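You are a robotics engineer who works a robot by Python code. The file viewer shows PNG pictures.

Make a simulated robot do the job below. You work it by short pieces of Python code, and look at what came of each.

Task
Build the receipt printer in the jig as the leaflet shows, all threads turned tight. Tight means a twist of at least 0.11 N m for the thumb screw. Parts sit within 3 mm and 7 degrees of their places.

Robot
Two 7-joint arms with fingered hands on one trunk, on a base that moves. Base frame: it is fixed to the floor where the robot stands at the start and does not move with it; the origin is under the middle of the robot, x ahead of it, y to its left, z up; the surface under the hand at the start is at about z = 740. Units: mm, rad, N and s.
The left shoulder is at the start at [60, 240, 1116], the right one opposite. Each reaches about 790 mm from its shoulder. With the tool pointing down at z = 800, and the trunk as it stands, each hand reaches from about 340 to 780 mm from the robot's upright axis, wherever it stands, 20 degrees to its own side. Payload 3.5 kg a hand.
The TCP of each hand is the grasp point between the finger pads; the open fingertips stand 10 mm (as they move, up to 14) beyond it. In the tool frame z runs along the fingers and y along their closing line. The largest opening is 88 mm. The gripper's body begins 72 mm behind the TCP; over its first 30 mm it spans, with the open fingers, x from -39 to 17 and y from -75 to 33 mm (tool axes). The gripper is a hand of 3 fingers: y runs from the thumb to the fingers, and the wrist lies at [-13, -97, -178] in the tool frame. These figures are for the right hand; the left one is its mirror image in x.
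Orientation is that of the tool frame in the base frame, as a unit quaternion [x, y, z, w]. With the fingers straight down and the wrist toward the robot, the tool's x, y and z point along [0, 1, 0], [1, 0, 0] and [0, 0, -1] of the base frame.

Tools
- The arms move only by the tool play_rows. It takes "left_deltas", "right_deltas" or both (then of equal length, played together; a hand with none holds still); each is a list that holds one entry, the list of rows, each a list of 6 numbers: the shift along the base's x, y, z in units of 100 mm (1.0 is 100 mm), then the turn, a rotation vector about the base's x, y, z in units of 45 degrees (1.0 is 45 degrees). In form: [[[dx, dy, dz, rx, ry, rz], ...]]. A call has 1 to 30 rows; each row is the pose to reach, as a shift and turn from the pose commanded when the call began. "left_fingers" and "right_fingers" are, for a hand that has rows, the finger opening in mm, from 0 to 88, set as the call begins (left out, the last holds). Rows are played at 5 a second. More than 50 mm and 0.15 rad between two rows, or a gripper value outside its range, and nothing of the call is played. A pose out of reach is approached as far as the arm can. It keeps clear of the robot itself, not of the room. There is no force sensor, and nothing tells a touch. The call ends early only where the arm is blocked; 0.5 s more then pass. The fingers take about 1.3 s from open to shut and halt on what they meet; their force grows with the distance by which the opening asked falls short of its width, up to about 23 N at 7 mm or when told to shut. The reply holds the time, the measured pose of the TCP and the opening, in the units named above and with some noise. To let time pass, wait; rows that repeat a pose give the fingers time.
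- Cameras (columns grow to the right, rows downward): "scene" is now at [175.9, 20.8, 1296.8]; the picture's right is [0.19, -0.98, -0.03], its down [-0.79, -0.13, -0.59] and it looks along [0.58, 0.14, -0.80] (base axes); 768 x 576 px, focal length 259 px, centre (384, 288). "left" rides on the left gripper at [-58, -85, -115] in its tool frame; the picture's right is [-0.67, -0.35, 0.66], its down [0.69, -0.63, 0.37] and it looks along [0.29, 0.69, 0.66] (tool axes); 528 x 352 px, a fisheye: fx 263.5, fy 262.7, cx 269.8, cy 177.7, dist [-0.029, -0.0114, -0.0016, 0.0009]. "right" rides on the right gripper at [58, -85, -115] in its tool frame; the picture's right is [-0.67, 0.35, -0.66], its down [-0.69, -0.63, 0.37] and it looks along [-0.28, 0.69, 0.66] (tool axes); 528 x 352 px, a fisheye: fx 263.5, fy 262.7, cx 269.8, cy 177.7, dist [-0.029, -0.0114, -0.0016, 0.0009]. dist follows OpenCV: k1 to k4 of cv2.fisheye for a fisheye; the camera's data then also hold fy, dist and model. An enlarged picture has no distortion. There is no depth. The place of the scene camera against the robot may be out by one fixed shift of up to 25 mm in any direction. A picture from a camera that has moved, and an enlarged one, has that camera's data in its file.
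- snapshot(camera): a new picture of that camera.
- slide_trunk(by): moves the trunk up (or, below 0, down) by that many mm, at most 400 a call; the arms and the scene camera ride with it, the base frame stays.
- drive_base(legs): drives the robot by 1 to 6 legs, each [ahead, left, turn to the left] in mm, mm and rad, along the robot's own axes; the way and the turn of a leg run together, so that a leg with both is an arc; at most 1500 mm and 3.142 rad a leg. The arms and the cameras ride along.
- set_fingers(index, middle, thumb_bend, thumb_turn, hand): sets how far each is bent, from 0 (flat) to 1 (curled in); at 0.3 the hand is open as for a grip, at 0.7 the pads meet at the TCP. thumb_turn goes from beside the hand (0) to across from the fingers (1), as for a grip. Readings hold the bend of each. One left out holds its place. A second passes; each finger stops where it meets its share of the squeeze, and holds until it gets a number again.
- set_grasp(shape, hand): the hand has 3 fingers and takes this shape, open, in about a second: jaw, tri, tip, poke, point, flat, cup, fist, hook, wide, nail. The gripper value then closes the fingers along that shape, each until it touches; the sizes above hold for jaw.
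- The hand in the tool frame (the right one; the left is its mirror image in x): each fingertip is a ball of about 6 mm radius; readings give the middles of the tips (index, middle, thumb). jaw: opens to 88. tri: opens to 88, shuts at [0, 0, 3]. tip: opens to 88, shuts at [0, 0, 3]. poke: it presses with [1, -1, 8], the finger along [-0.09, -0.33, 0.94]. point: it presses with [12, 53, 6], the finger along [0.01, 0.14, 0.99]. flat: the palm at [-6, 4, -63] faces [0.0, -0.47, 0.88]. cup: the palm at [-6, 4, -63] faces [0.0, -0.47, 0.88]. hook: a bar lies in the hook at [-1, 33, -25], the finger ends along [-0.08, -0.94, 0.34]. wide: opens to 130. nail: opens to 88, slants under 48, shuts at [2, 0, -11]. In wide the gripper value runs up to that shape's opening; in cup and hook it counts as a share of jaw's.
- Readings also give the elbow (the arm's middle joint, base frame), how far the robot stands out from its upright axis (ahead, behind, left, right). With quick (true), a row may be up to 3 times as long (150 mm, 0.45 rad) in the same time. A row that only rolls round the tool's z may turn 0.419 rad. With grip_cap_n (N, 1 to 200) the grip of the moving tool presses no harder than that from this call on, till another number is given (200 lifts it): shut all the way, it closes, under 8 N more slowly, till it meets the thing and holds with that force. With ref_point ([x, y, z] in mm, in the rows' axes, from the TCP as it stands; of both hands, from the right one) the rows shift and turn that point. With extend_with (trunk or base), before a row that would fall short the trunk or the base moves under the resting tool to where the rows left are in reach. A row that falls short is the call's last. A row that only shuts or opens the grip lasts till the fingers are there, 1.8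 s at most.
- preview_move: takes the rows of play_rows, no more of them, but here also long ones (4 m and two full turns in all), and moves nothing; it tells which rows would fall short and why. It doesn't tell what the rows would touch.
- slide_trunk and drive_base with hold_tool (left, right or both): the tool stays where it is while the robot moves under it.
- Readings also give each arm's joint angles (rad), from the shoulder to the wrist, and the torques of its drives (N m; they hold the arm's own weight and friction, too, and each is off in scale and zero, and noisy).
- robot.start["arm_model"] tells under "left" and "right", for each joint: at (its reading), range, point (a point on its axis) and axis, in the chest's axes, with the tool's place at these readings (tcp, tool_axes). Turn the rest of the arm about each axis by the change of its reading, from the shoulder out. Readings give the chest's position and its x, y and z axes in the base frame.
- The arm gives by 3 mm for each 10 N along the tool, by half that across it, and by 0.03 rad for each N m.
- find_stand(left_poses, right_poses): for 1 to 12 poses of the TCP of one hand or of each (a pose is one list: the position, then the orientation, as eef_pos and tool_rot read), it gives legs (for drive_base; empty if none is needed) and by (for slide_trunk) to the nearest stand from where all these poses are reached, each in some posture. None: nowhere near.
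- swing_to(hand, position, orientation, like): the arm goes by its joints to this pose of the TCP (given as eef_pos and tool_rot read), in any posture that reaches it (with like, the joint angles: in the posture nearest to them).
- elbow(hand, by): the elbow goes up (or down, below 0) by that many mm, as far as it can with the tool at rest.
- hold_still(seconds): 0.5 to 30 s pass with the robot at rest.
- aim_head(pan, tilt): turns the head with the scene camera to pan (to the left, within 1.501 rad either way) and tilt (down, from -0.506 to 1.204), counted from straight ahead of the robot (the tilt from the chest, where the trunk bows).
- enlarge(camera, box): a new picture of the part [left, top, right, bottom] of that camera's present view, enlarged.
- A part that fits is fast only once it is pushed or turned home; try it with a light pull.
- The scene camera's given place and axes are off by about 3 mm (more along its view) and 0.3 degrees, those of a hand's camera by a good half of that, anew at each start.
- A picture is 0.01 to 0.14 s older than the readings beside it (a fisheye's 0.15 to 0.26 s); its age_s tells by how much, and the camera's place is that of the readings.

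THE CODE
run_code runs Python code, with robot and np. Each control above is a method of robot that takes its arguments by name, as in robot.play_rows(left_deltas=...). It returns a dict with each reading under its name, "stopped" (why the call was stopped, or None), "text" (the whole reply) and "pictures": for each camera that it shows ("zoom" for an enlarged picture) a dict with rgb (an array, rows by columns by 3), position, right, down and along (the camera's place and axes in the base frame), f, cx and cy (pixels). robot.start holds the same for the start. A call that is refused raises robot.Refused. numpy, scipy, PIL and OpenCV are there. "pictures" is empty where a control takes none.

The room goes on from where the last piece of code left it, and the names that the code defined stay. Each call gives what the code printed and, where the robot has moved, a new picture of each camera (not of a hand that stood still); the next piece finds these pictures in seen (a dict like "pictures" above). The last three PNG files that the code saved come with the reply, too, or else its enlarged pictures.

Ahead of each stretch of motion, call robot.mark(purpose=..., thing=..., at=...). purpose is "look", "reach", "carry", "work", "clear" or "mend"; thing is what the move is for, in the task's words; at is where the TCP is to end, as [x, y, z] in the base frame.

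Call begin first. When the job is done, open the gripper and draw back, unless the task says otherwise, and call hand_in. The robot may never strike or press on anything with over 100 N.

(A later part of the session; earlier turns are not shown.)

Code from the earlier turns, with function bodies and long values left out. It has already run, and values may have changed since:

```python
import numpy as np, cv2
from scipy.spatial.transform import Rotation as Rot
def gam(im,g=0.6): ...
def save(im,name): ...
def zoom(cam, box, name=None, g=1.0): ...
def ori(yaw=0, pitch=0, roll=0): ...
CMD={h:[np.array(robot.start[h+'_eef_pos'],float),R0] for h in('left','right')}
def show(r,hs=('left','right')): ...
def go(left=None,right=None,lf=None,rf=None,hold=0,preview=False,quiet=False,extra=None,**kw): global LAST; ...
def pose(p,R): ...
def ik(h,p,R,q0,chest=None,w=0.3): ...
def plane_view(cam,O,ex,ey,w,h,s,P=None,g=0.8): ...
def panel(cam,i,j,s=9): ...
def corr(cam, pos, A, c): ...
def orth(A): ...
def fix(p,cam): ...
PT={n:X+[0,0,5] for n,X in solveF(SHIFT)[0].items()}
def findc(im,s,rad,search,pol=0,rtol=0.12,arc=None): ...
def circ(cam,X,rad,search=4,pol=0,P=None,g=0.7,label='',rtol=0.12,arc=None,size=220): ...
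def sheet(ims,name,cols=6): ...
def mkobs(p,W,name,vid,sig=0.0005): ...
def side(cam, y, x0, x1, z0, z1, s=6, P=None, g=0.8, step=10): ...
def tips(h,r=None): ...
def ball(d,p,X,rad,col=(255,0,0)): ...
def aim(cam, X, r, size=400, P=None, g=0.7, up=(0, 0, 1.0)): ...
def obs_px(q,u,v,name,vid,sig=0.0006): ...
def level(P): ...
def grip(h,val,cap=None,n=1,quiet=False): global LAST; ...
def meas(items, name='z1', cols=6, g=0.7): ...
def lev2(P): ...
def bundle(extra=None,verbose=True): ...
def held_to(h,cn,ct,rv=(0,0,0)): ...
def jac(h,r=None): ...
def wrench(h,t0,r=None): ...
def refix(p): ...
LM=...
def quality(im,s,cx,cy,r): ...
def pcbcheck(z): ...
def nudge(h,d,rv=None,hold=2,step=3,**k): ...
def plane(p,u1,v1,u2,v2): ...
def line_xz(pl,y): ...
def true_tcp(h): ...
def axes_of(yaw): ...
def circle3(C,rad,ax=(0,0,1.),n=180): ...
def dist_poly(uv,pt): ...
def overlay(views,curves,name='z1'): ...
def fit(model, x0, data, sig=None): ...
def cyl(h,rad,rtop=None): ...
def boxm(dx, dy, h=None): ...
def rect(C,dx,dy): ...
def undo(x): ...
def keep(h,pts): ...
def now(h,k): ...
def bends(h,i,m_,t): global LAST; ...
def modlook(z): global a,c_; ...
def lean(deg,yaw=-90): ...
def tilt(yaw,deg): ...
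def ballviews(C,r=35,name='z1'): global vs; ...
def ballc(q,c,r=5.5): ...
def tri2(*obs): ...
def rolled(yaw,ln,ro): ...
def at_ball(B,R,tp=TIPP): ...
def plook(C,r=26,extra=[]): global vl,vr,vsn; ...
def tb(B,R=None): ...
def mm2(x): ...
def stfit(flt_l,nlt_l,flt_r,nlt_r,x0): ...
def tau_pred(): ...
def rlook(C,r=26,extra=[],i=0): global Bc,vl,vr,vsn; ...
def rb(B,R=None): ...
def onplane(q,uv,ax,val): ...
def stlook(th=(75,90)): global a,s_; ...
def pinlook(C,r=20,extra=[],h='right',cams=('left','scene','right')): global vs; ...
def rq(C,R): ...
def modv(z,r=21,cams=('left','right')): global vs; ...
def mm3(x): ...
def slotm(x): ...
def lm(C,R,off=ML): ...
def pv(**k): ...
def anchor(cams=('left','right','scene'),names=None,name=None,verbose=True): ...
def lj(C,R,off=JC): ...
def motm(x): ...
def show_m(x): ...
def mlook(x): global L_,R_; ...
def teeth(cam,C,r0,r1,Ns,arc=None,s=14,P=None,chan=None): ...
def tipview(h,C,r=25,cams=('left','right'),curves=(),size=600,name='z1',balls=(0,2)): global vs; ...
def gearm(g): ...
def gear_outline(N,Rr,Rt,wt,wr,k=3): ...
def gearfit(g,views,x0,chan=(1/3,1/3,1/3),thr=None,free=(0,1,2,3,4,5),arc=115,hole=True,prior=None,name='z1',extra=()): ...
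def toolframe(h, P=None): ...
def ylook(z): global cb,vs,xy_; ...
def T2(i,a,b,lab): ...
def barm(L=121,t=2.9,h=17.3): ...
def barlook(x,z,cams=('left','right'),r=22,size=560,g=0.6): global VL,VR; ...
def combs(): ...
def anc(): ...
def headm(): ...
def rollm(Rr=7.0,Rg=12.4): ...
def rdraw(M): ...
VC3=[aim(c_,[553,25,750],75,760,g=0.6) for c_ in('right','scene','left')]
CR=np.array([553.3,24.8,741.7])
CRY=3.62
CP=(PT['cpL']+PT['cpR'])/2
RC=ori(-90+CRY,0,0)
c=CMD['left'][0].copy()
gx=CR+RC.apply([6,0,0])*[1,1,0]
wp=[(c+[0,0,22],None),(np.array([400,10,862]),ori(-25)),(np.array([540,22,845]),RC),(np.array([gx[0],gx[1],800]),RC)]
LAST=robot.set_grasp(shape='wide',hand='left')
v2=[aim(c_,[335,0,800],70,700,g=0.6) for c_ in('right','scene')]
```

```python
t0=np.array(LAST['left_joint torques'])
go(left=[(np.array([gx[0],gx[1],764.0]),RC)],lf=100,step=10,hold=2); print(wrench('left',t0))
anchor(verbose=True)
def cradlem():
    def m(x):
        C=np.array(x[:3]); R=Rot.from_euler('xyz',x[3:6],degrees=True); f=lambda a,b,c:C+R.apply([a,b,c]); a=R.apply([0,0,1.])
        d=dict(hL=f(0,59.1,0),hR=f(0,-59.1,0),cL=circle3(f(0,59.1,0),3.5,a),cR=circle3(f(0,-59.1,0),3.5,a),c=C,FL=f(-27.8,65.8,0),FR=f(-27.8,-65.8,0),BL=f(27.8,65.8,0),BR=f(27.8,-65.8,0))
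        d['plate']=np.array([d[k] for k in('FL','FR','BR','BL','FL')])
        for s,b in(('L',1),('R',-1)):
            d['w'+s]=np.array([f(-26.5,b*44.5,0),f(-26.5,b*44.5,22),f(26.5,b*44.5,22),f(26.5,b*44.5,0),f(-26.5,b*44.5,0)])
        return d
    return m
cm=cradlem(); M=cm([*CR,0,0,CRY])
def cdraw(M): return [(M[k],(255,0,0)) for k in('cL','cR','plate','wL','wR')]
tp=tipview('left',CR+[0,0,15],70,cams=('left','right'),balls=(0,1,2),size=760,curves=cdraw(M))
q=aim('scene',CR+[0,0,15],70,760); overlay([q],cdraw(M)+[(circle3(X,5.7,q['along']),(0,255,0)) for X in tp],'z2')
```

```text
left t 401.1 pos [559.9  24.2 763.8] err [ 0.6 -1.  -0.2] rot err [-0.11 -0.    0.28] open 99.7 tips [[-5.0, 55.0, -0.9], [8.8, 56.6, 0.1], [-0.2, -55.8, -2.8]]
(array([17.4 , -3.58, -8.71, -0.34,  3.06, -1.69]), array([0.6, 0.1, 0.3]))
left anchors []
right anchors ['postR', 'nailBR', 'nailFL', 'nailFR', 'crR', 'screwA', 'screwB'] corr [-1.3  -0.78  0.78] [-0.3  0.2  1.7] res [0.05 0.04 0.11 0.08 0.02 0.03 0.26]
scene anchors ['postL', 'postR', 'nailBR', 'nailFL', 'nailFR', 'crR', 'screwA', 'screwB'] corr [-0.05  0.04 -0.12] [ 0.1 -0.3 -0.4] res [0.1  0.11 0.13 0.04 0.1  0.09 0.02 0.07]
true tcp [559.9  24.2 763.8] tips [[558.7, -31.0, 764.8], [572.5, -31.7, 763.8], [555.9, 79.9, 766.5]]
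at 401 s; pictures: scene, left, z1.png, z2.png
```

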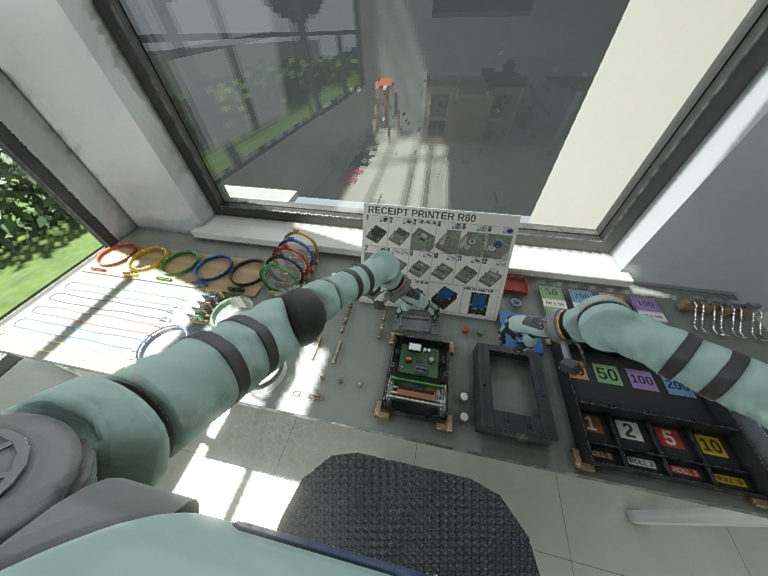

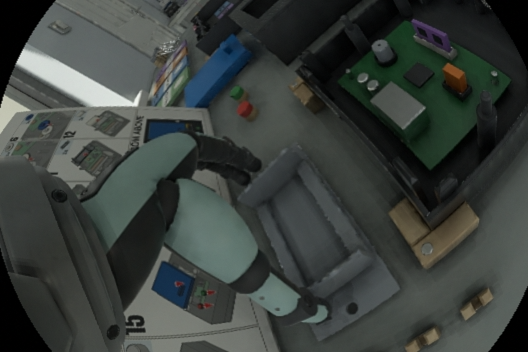

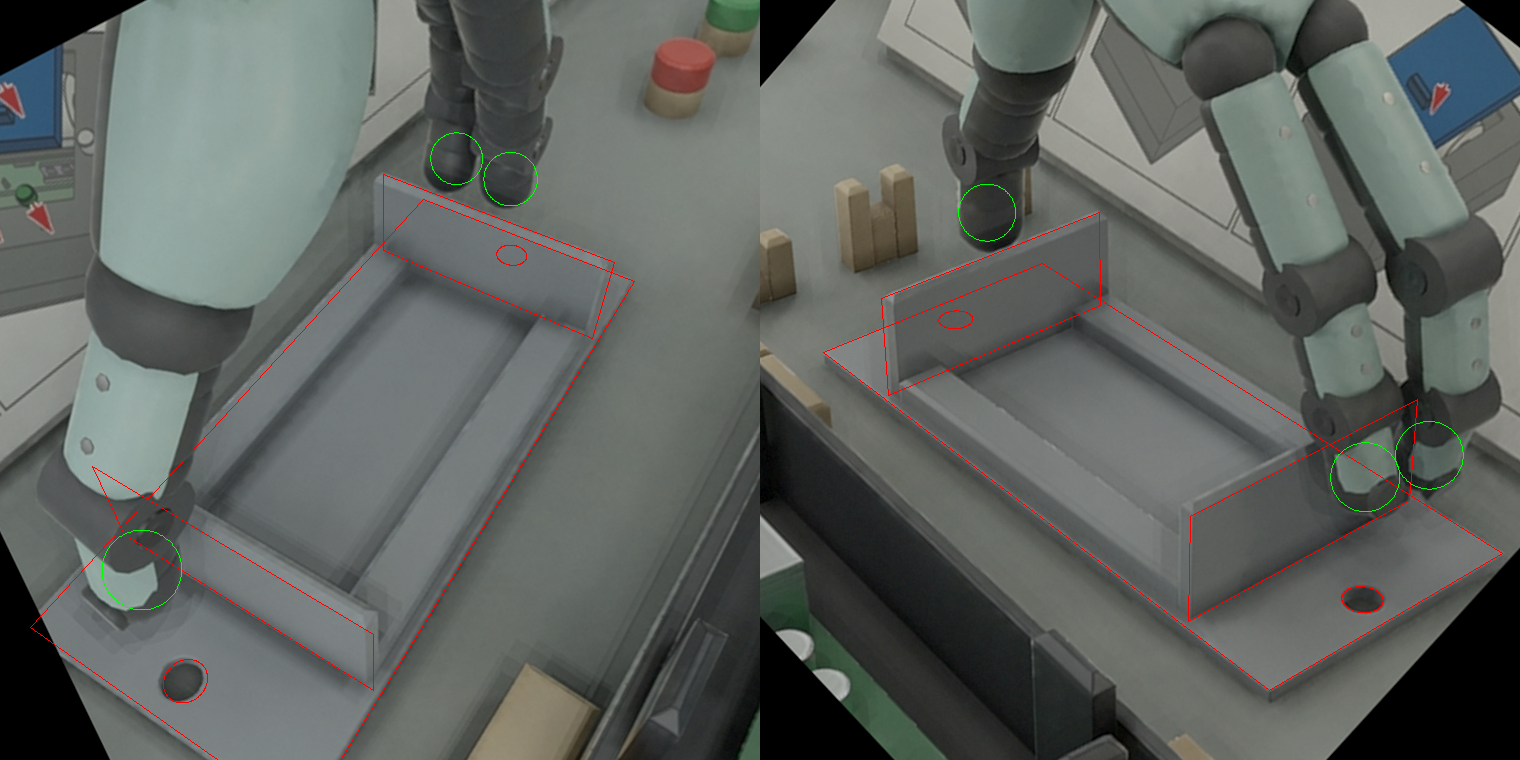

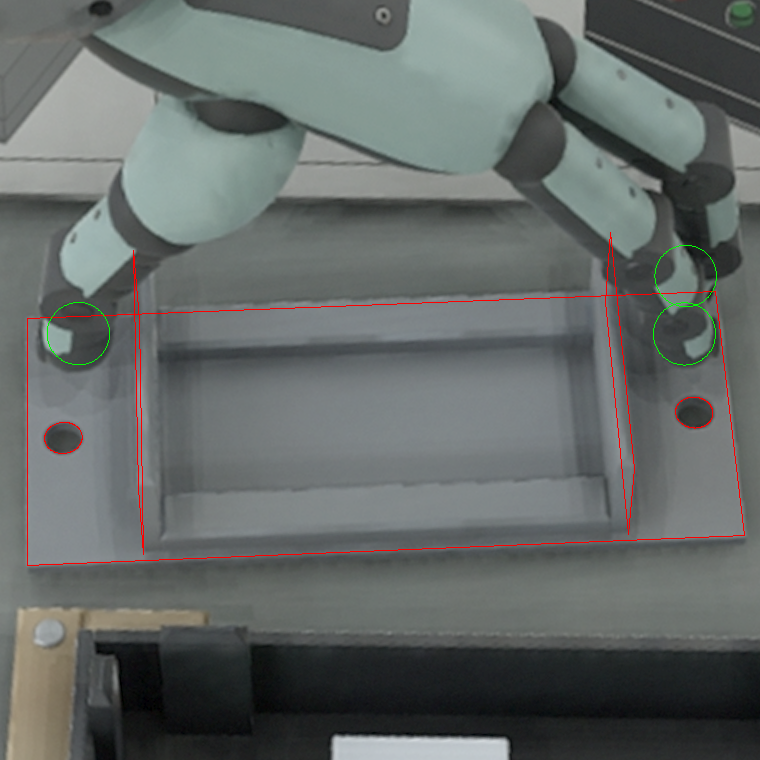

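```python
c=CMD['left'][0].copy()
go(left=[(c+[-0.5,0.3,-2.8],None)],n=1,ease=False,lf=0,hold=5,extra=dict(grip_cap_n=7)); print(wrench('left',t0)[1])
LM.pop('crR',None); anchor(verbose=False)
tp=tipview('left',CR+[0,0,15],70,cams=('left','right'),balls=(0,1,2),size=760,curves=cdraw(M))
q=aim('scene',CR+[0,0,15],70,760); overlay([q],cdraw(M)+[(circle3(X,5.7,q['along']),(0,255,0)) for X in tp],'z2')
```

```text
left t 402.4 pos [559.6  26.  761.2] err [0.8 0.5 0. ] rot err [-0.23 -0.01  0.28] open 81.3 tips [[-5.1, 48.2, 2.4], [8.6, 47.4, 4.2], [-0.3, -51.2, 0.6]]
[0.3 0.7 2.9]
true tcp [559.6  26.  761.2] tips [[557.8, -22.4, 759.0], [571.4, -20.7, 757.2], [555.8, 77.1, 760.4]]
at 402 s; pictures: scene, left, z1.png, z2.png
```

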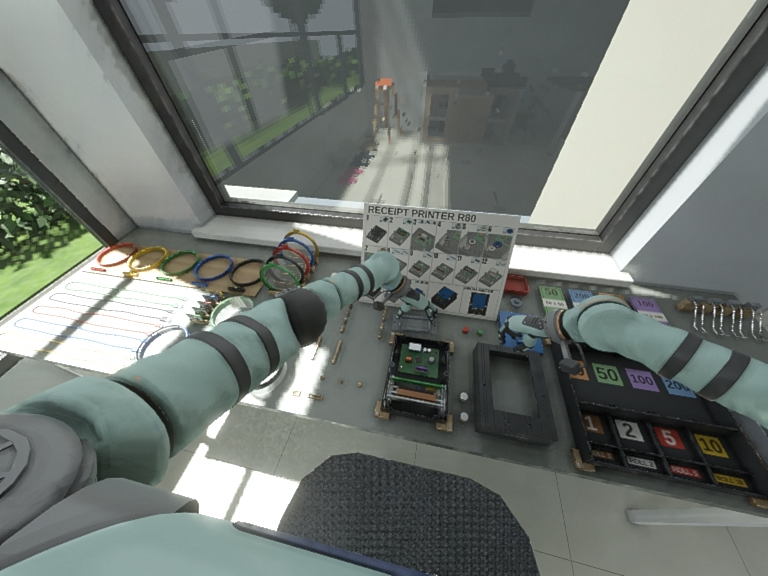

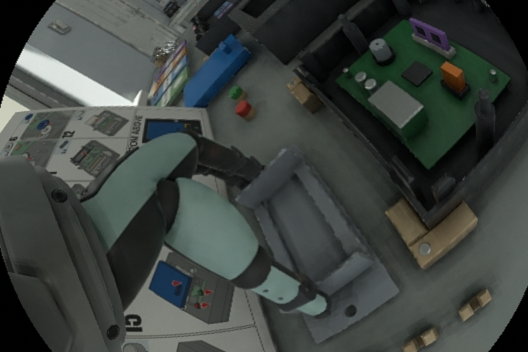

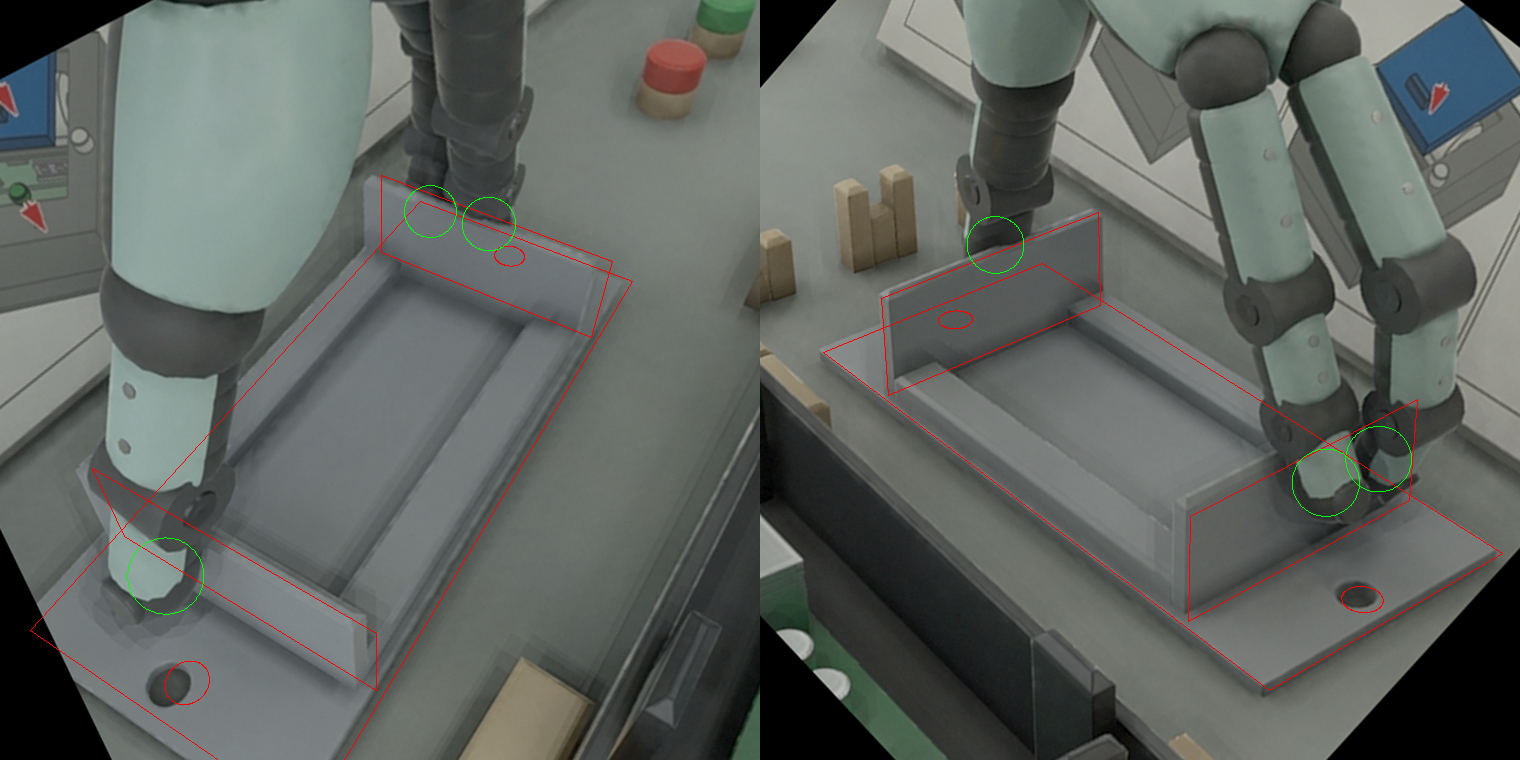

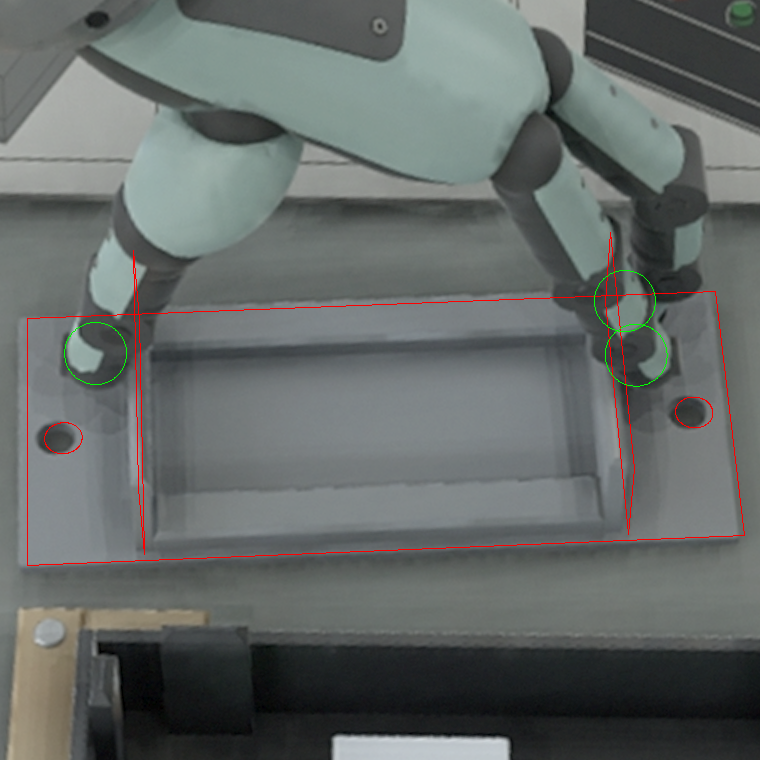

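```python
c=CMD['left'][0].copy()
p,R=held_to('left',CR+[0,1.2,0],[CP[0],CP[1],795.5],(0,0,-CRY-0.1)); print(p.round(1))
wp=[(c+[0,0,50],None),(np.array([520,18,826]),None),(p+[8,0,10],R),(p,R)]
if pv(left=wp,blend=14,step=28):
    robot.mark(purpose='carry',thing='paper cradle',at=list(p))
    go(left=wp,blend=14,step=28,hold=3)
NL=['postL','postR','nailFL','nailFR','screwA','screwB']
anchor()
def crlook(z,r=20):
    global VL,VR
    cams=('left','right','scene')
    VR=[aim(c_,[*PT['cpR'][:2],z],r,500,g=.6) for c_ in cams]; VL=[aim(c_,[*PT['cpL'][:2],z],r,500,g=.6) for c_ in cams]
    M=cm([CP[0],CP[1],z,0,0,-0.1]); cv=cdraw(M)+[(circle3(PT[k],1.7),(0,255,0)) for k in('cpL','cpR')]
    overlay(VL,cv,'z1'); overlay(VR,cv,'z2')
crlook(795.5,34)
```

```text
[442.1   0.8 815. ]
every row is in reach
left t 405.3 pos [441.5   0.2 815.1] err [-0.6 -0.6  0.1] rot err [-0.11 -0.11  0.33] open 81.3 tips [[-5.1, 48.2, 2.4], [8.9, 47.4, 3.0], [-0.3, -51.2, 0.6]]
left anchors ['postL', 'postR'] corr [ 0.57 -1.47 -1.83] [-0.5 -0.4 -1.6] res [0.11 0.08]
right anchors ['postR', 'nailBR', 'nailFL', 'nailFR', 'screwA', 'screwB'] corr [-1.3  -0.72  0.73] [-0.5  0.2  1.8] res [0.06 0.07 0.1  0.08 0.03 0.25]
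scene anchors ['postL', 'postR', 'nailBR', 'nailFL', 'nailFR', 'screwA', 'screwB'] corr [-0.19  0.24 -0.1 ] [ 0.2  0.1 -0.2] res [0.08 0.11 0.08 0.06 0.11 0.   0.07]
at 405 s; pictures: scene, left, z1.png, z2.png
```

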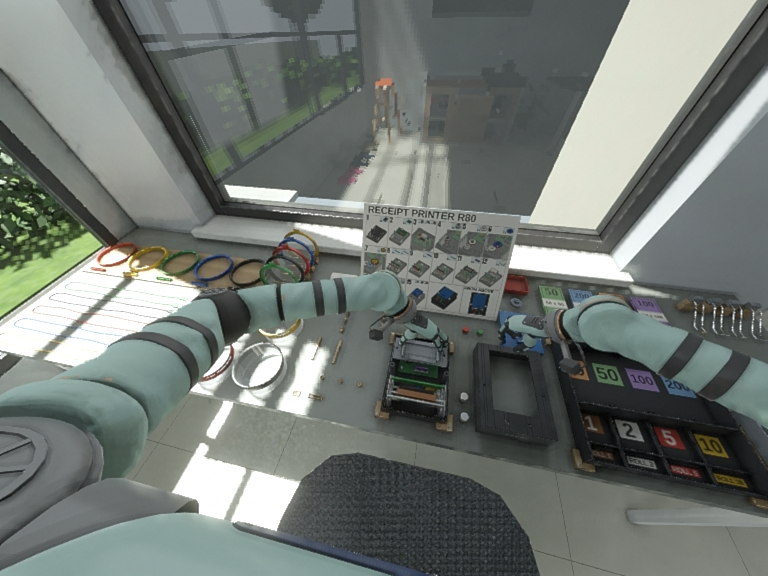

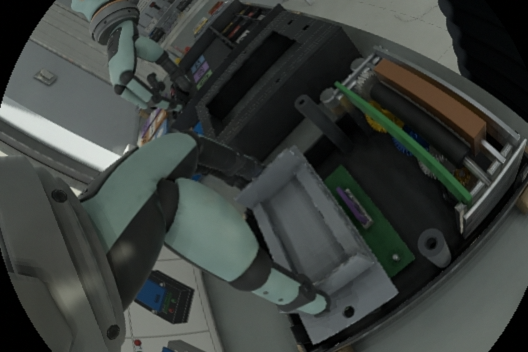

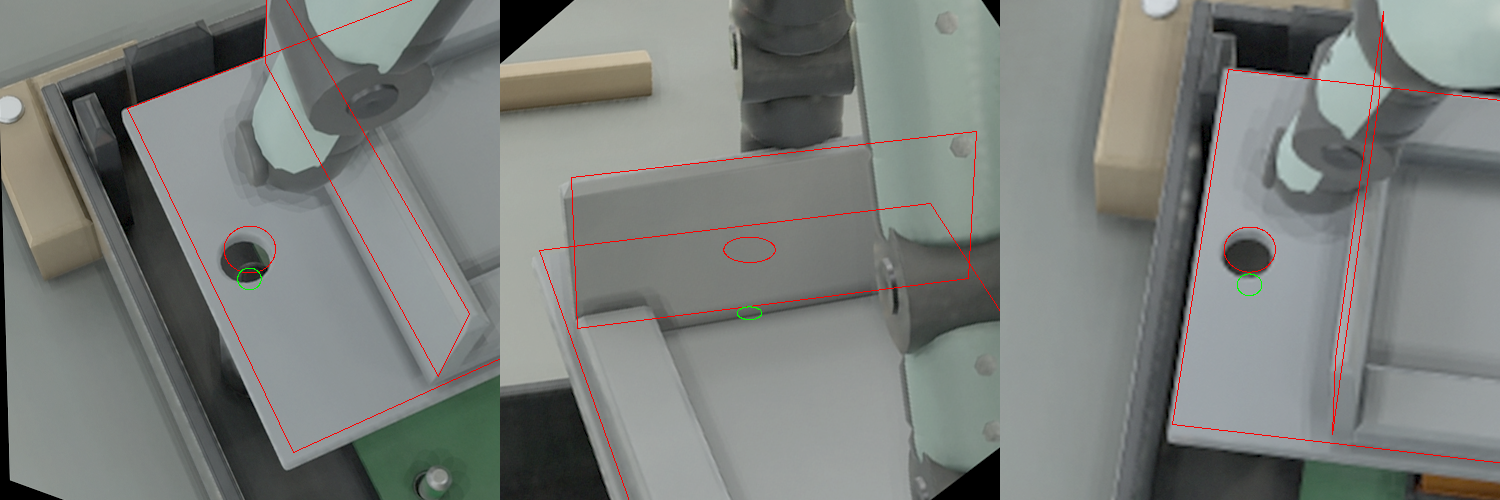

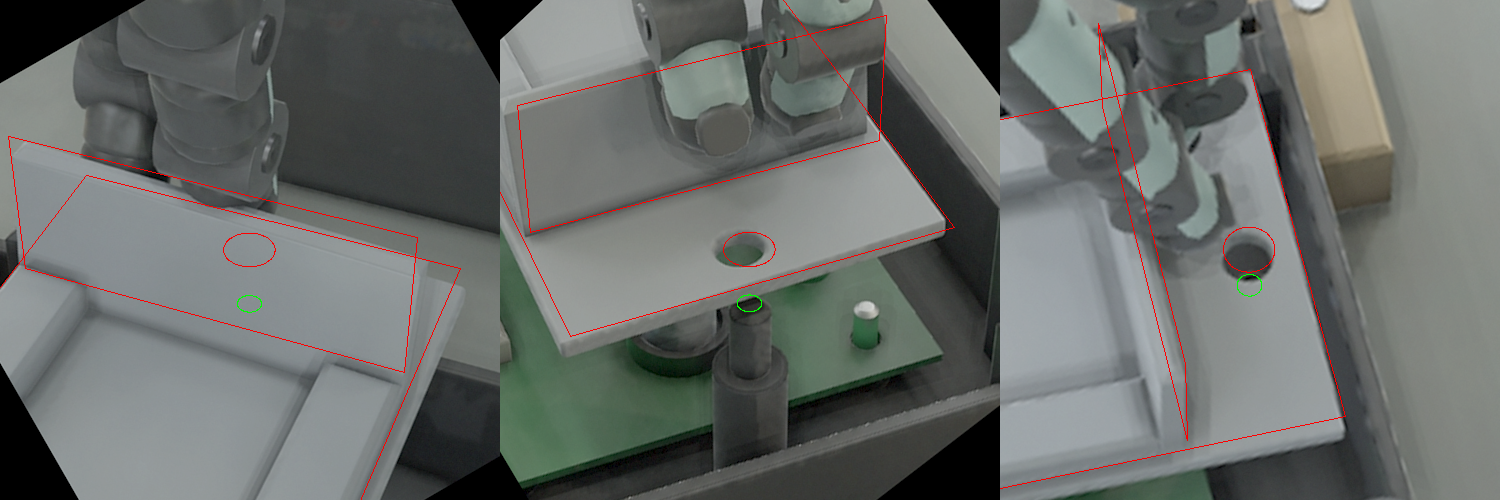

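```python
x=fit(cm,[436,1.7,795.5,0,0,0],[(VL[0],'hL',[(244,257)]),(VL[0],'FL',[(285,466)]),(VL[0],'BL',[(122,113)]),(VL[2],'hL',[(247,255)]),(VL[2],'FL',[(168,437)]),(VL[2],'BL',[(225,69)]),(VL[1],'FL',[(32,256)]),
 (VR[1],'hR',[(240,249)]),(VR[1],'FR',[(64,345)]),(VR[1],'BR',[(446,224)]),(VR[2],'hR',[(248,257)]),(VR[2],'FR',[(345,428)]),(VR[2],'BR',[(251,72)])])
t0=np.array(LAST['left_joint torques'])
p,R=held_to('left',x[:3],[CP[0],CP[1],789.2],(-x[3],-x[4],-0.1-x[5]))
go(left=[(p,R)],step=3,rstep=0.04,ease=False,hold=2)
anchor(verbose=False); crlook(789.2,16)
```

```text
fit [435.68   2.28 795.34   0.11  -2.54  -0.13] res px [ 5. -0.  7. -2.  4. -3. -2.  0.  0. -2. -2.  2.  0.  1.  1.  1. -1. -1.  1. -2. -1.  1. -2.  1. -2.  1.]
left t 406.4 pos [443.    0.1 807.9] err [-1.  -0.2 -0.7] rot err [0.11 0.1  0.07] open 81.3 tips [[-5.1, 48.2, 2.4], [8.9, 47.4, 3.0], [-0.3, -51.2, 0.6]]
at 406 s; pictures: scene, left, z1.png, z2.png
```

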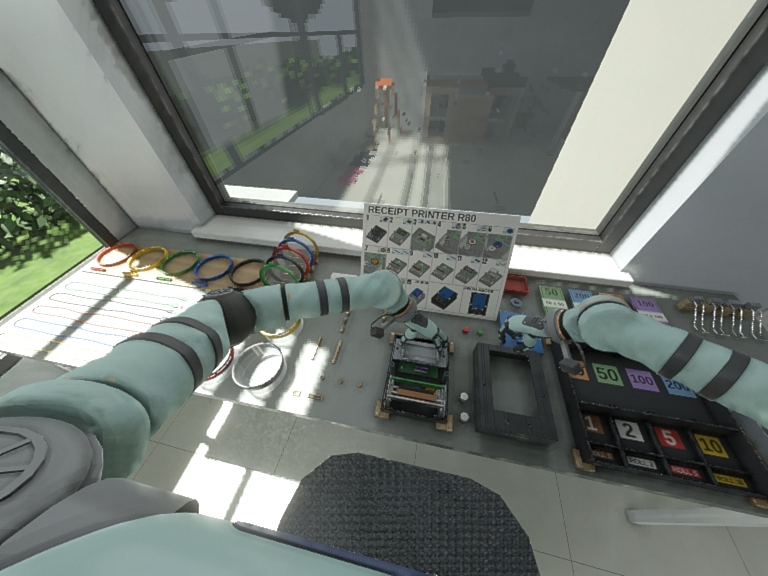

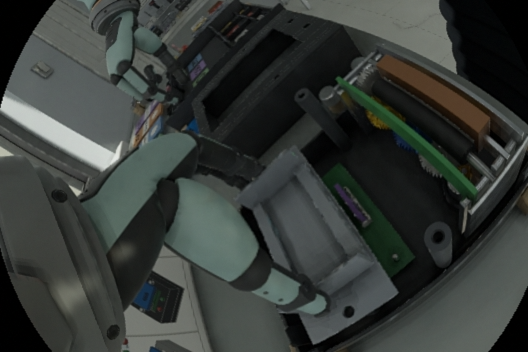

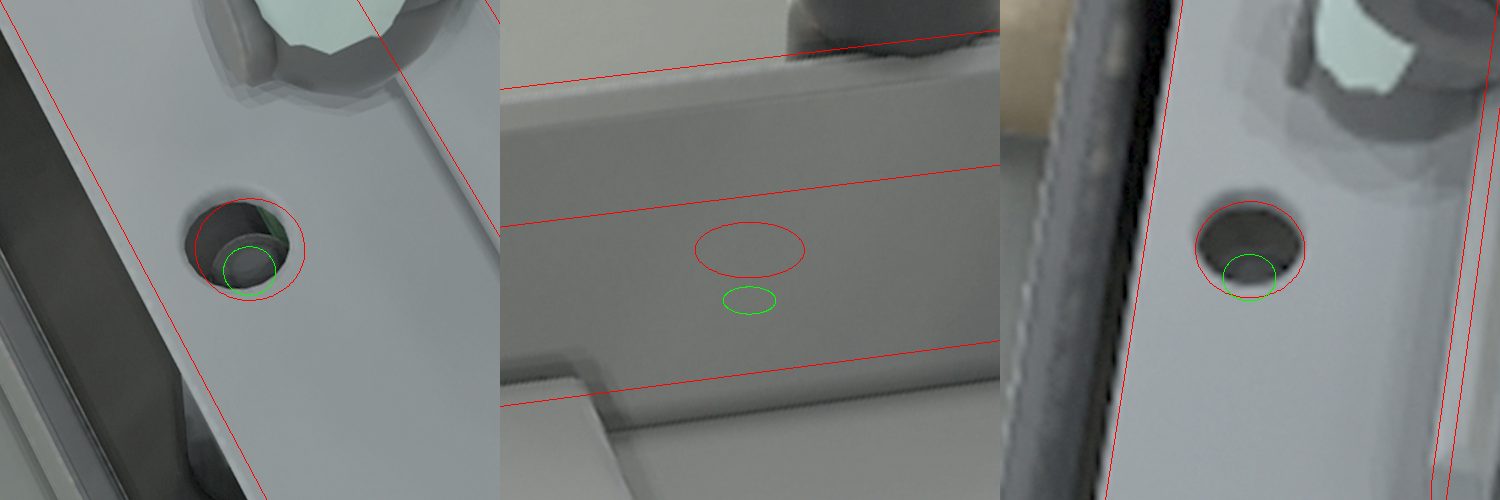

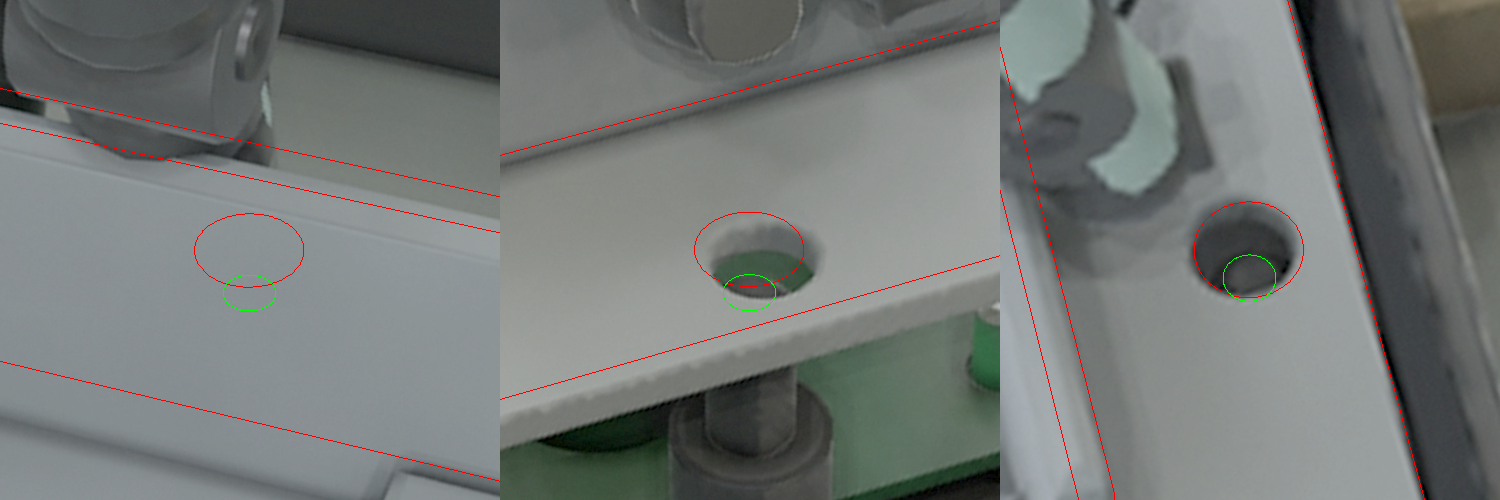

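```python
c=CMD['left'][0].copy()
robot.mark(purpose='work',thing='paper cradle',at=list(c+[-0.6,0,-15]))
go(left=[(c+[-0.6,0,-1.5],None),(c+[-0.6,0,-15],None)],step=2.5,ease=False,blend=0,hold=1); print(wrench('left',t0)[1])
anchor(verbose=False); crlook(775.2,22)
```

```text
left t 408.2 pos [442.7   0.3 795.9] err [-0.7 -0.   2.3] rot err [-0.11  0.1   0.3 ] open 81.4 tips [[-3.9, 47.9, 1.4], [8.9, 46.9, 3.8], [-0.3, -51.2, 0.6]]
[-0.1  0.5  7.1]
at 408 s; pictures: scene, left, z1.png, z2.png
```

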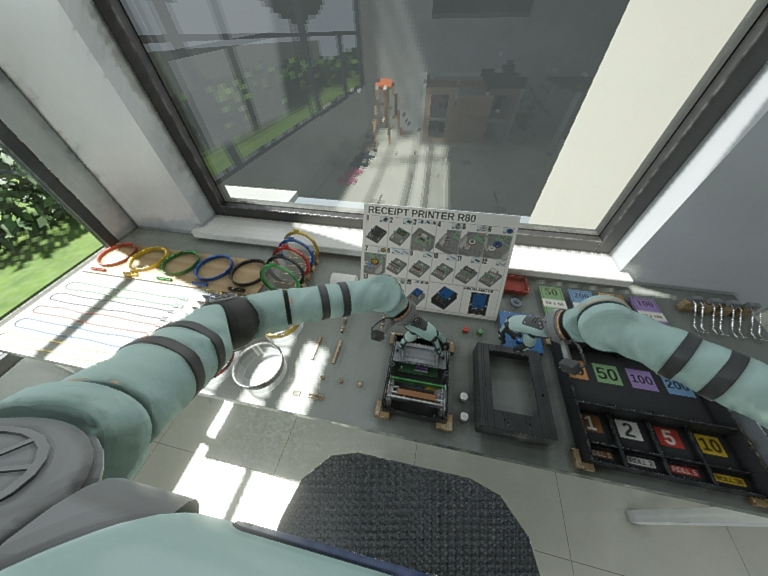

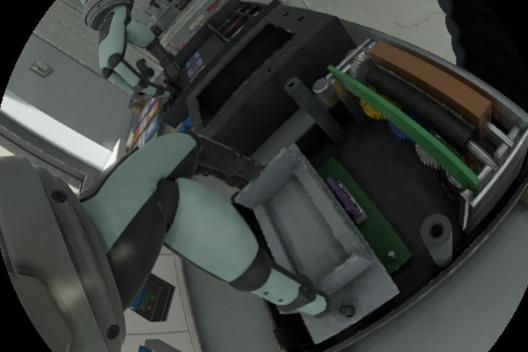

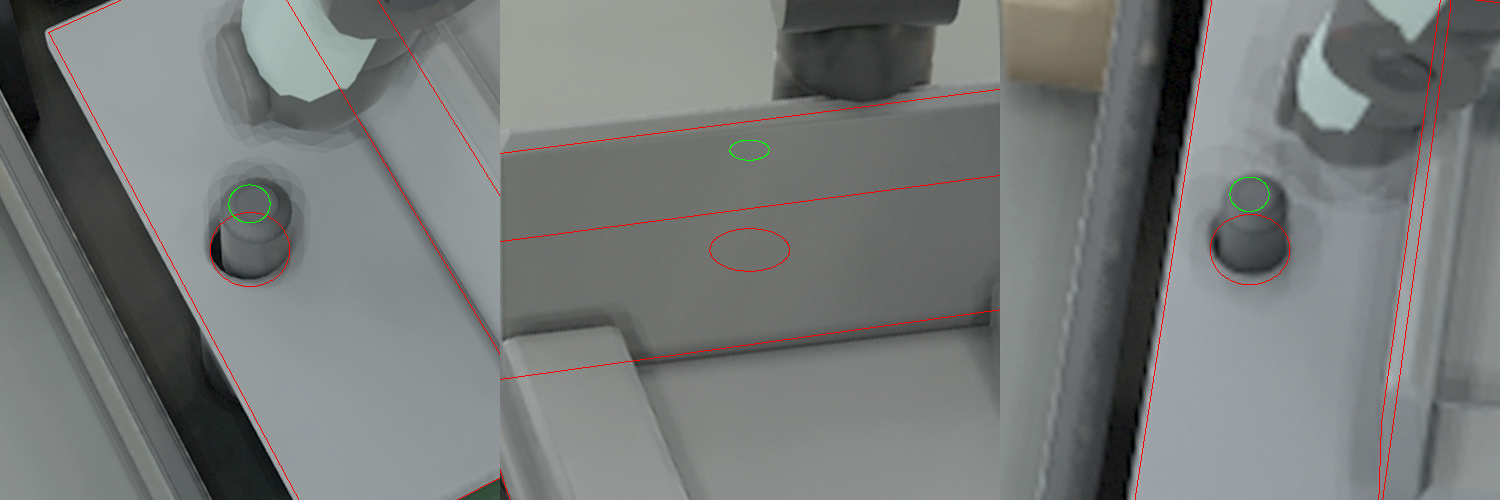

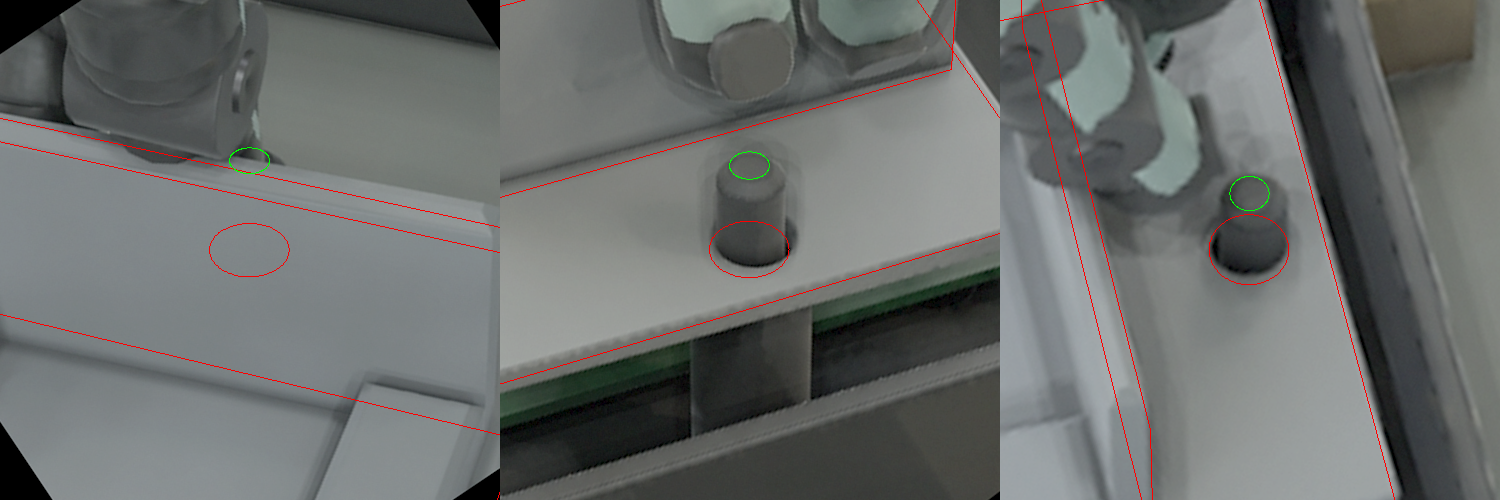

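```python
v2=[aim(c_,[665,277,765],60,700,g=0.8) for c_ in('right','scene')]; save(np.hstack([q['rgb'] for q in v2]),'z1')
a=zoom('scene',[476,268,510,292]); save(gam(a['rgb'],0.8),'z2')
```

```text
at 408 s; pictures: z1.png, z2.png
```

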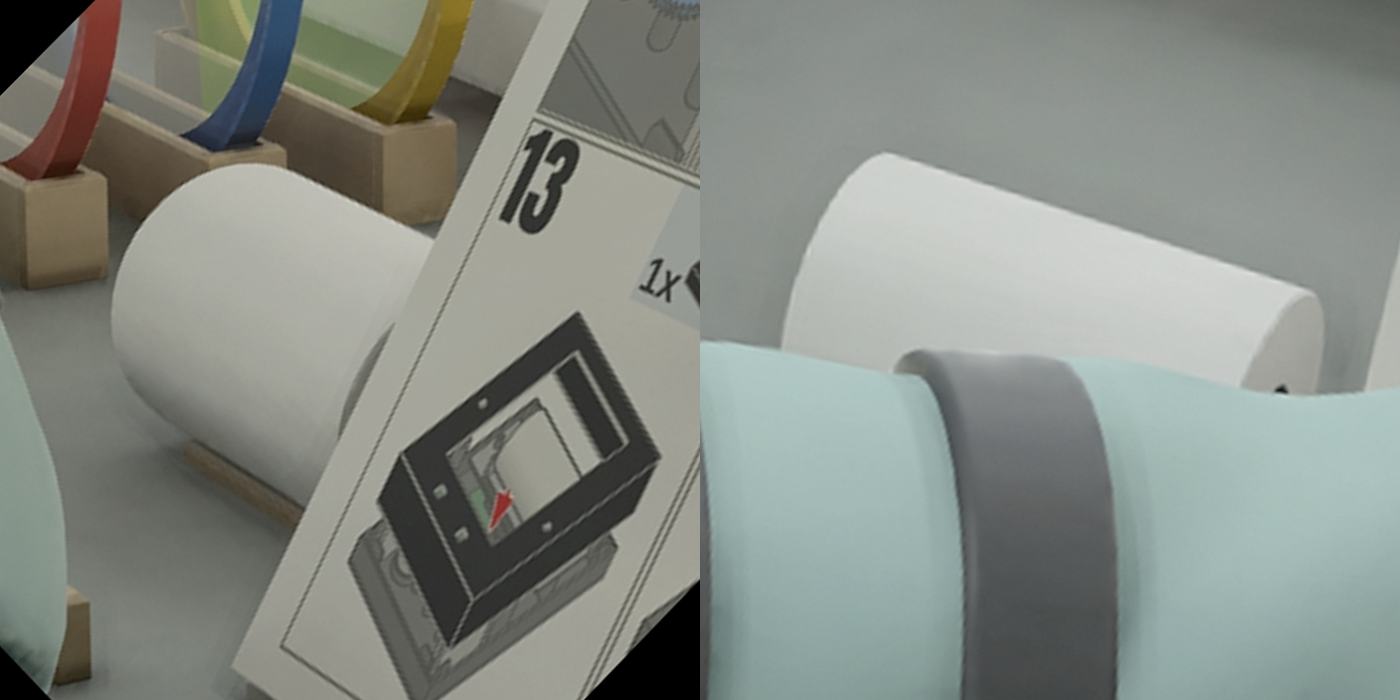

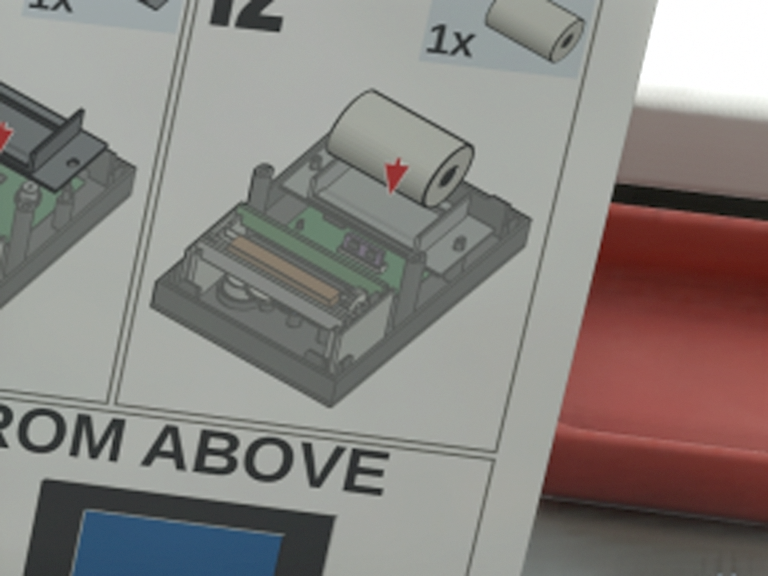

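```python
c=CMD['left'][0].copy()
robot.mark(purpose='clear',thing='paper cradle',at=list(c+[0,0,50]))
go(left=[(c+[0,0,2.8],None)],lf=95,n=2,ease=False)
RP=ori(1.5,-2,0)
wp=[(c+[0,0,35],None),(np.array([470,70,860]),ori(-70)),(np.array([570,262,850]),ori(-10)),(np.array([665,276,822]),RP),(np.array([665,276,808]),RP)]
if pv(left=wp,blend=16,rstep=0.14):
    robot.mark(purpose='reach',thing='paper roll',at=list(wp[-1][0]))
    go(left=wp,blend=16,rstep=0.14,hold=3)
anchor(verbose=False); crlook(775.6,22)
v2=[aim(c_,[665,277,768],62,700,g=0.8) for c_ in('left','right')]; save(np.hstack([q['rgb'] for q in v2]),'z3')
```

```text
left t 409.1 pos [442.7   0.6 796.2] err [-0.7  0.3 -0.2] rot err [0.11 0.1  0.18] open 91.7 tips [[-5.0, 52.0, 0.9], [9.0, 51.0, 3.2], [-0.5, -54.5, 0.7]]
every row is in reach
left t 413.0 pos [664.6 276.9 807.5] err [-0.4  0.9 -0.5] rot err [0.13 0.06 0.29] open 93.5 tips [[-4.9, 53.8, -0.1], [9.5, 54.2, 0.9], [-0.5, -54.5, 0.7]]
at 413 s; pictures: scene, left, z1.png, z2.png, z3.png
```

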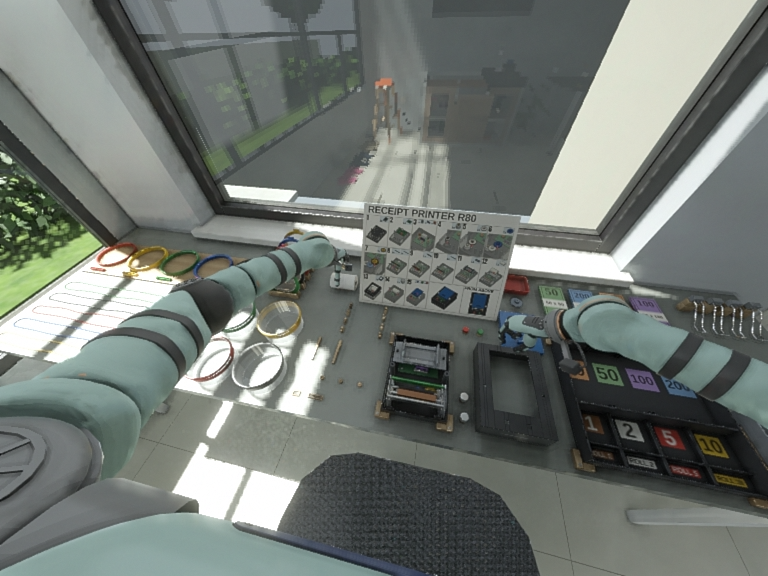

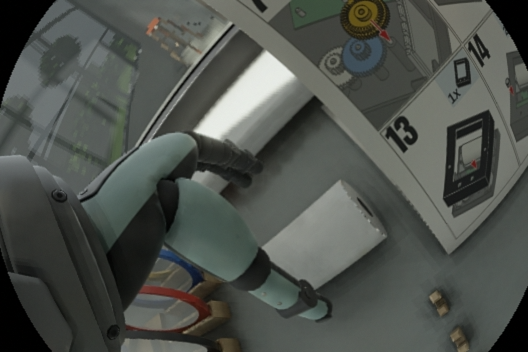

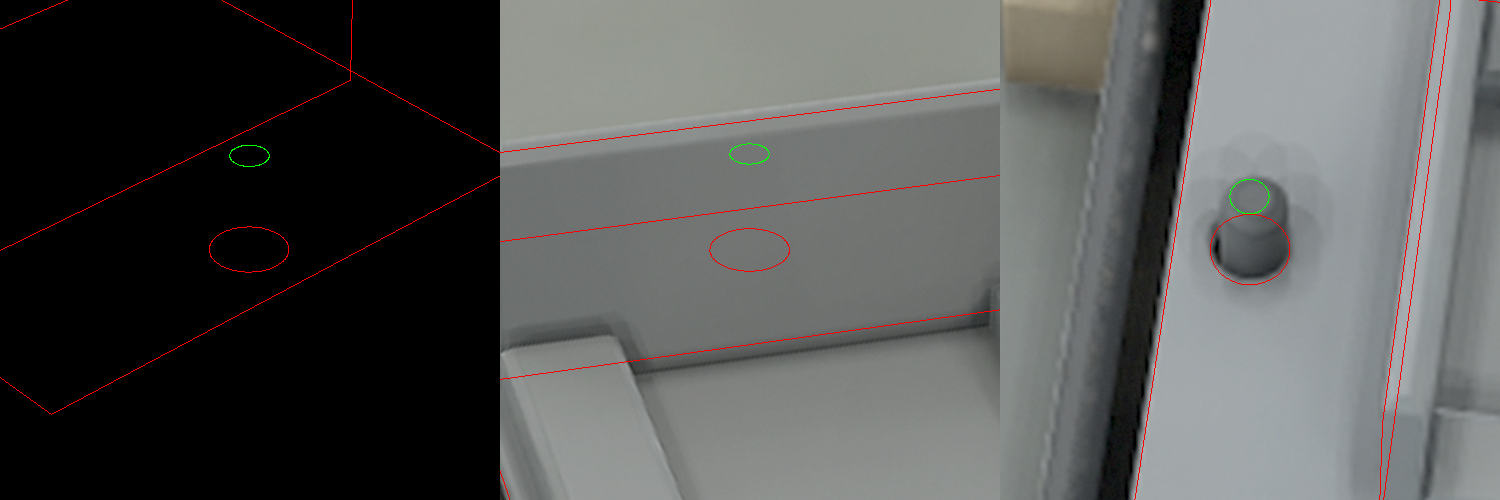

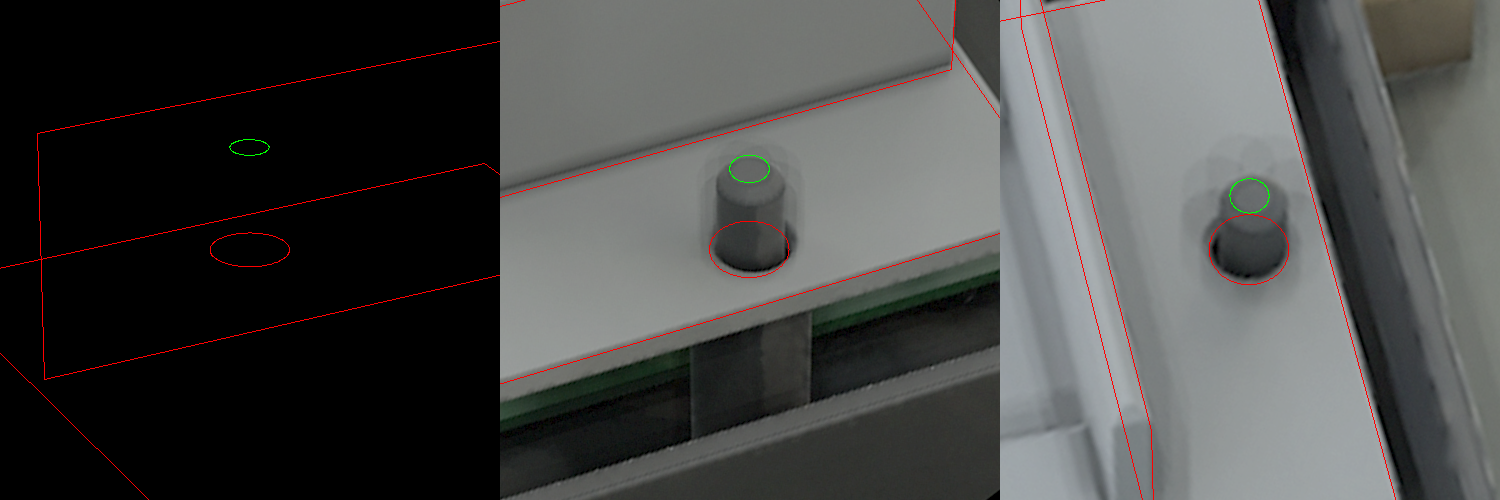

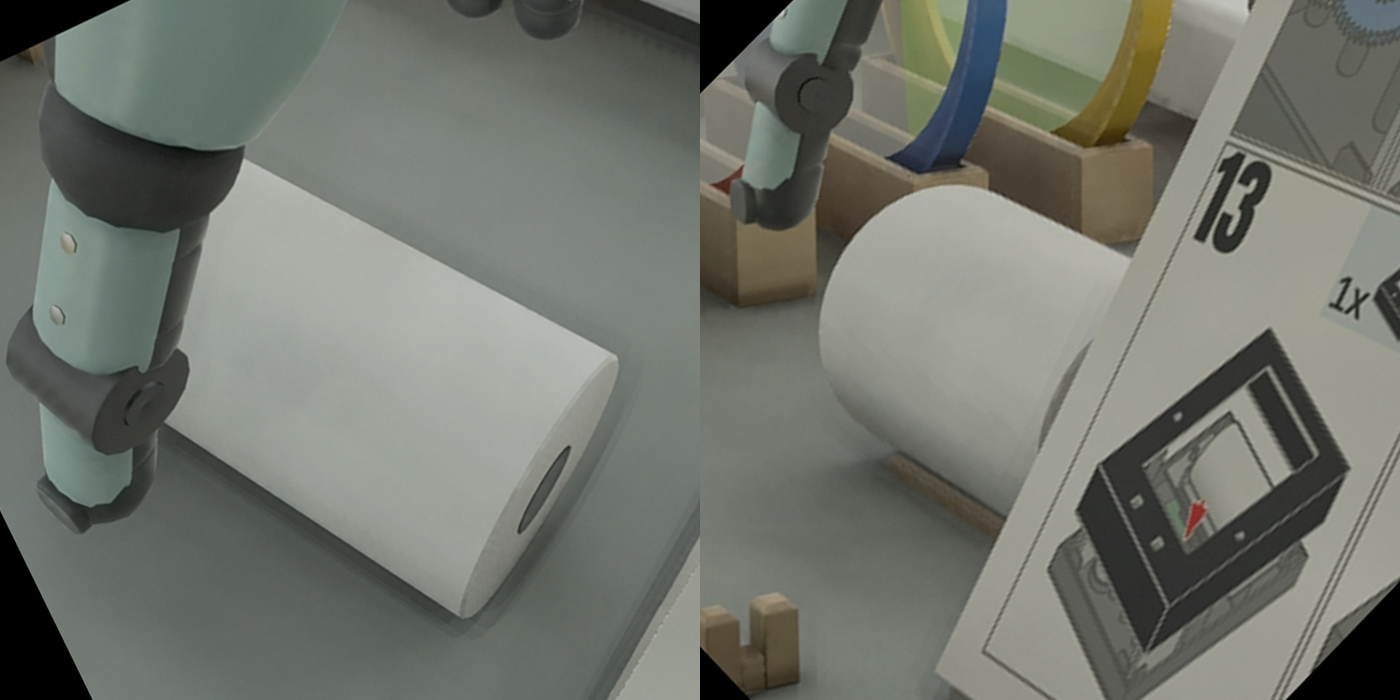

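```python
v3=aim('scene',[665,277,768],62,700,g=0.8); v2=v2[:2]+[v3]
def cylm(views):
    def m(x):
        C=np.array(x[:3]); R=Rot.from_euler('xyz',[x[3],0,x[4]],degrees=True); a=R.apply([0,1.,0]); Rr,L=x[5],x[6]
        d=dict(c=C,L=C+a*L/2,R=C-a*L/2,eL=circle3(C+a*L/2,Rr-0.3,a),eR=circle3(C-a*L/2,Rr-0.3,a),core=circle3(C-a*L/2,8,a),a=a)
        for i,q in enumerate(views):
            v=q['position']-C; v-=a*(v@a); D=np.linalg.norm(v); v/=D; w=np.cross(a,v); ca=Rr/D; sa=np.sqrt(1-ca*ca)
            for s,k in((1,'a'),(-1,'b')): o_=Rr*(ca*v+s*sa*w); d['s%d%s'%(i,k)]=np.linspace(C+o_-a*L/2,C+o_+a*L/2,40)
        return d
    return m
pm=cylm(v2); M=pm([665,277,765.5,0,0,25,80])
overlay(v2,[(M[k],(255,0,0)) for k in('eL','eR','core')]+[(M['s0a'],(0,255,0)),(M['s0b'],(0,0,255))],'z1')
```

```text
at 413 s; pictures: none, as the robot has not moved
```

```python
cv=[(M[k],(255,0,0)) for k in('eL','eR','core')]+[(M['s0a'],(0,255,0)),(M['s0b'],(0,0,255))]
overlay([v2[0],v2[2]],cv,'z1'); overlay([v2[1]],cv,'z2')
```

```text
at 413 s; pictures: z1.png, z2.png
```

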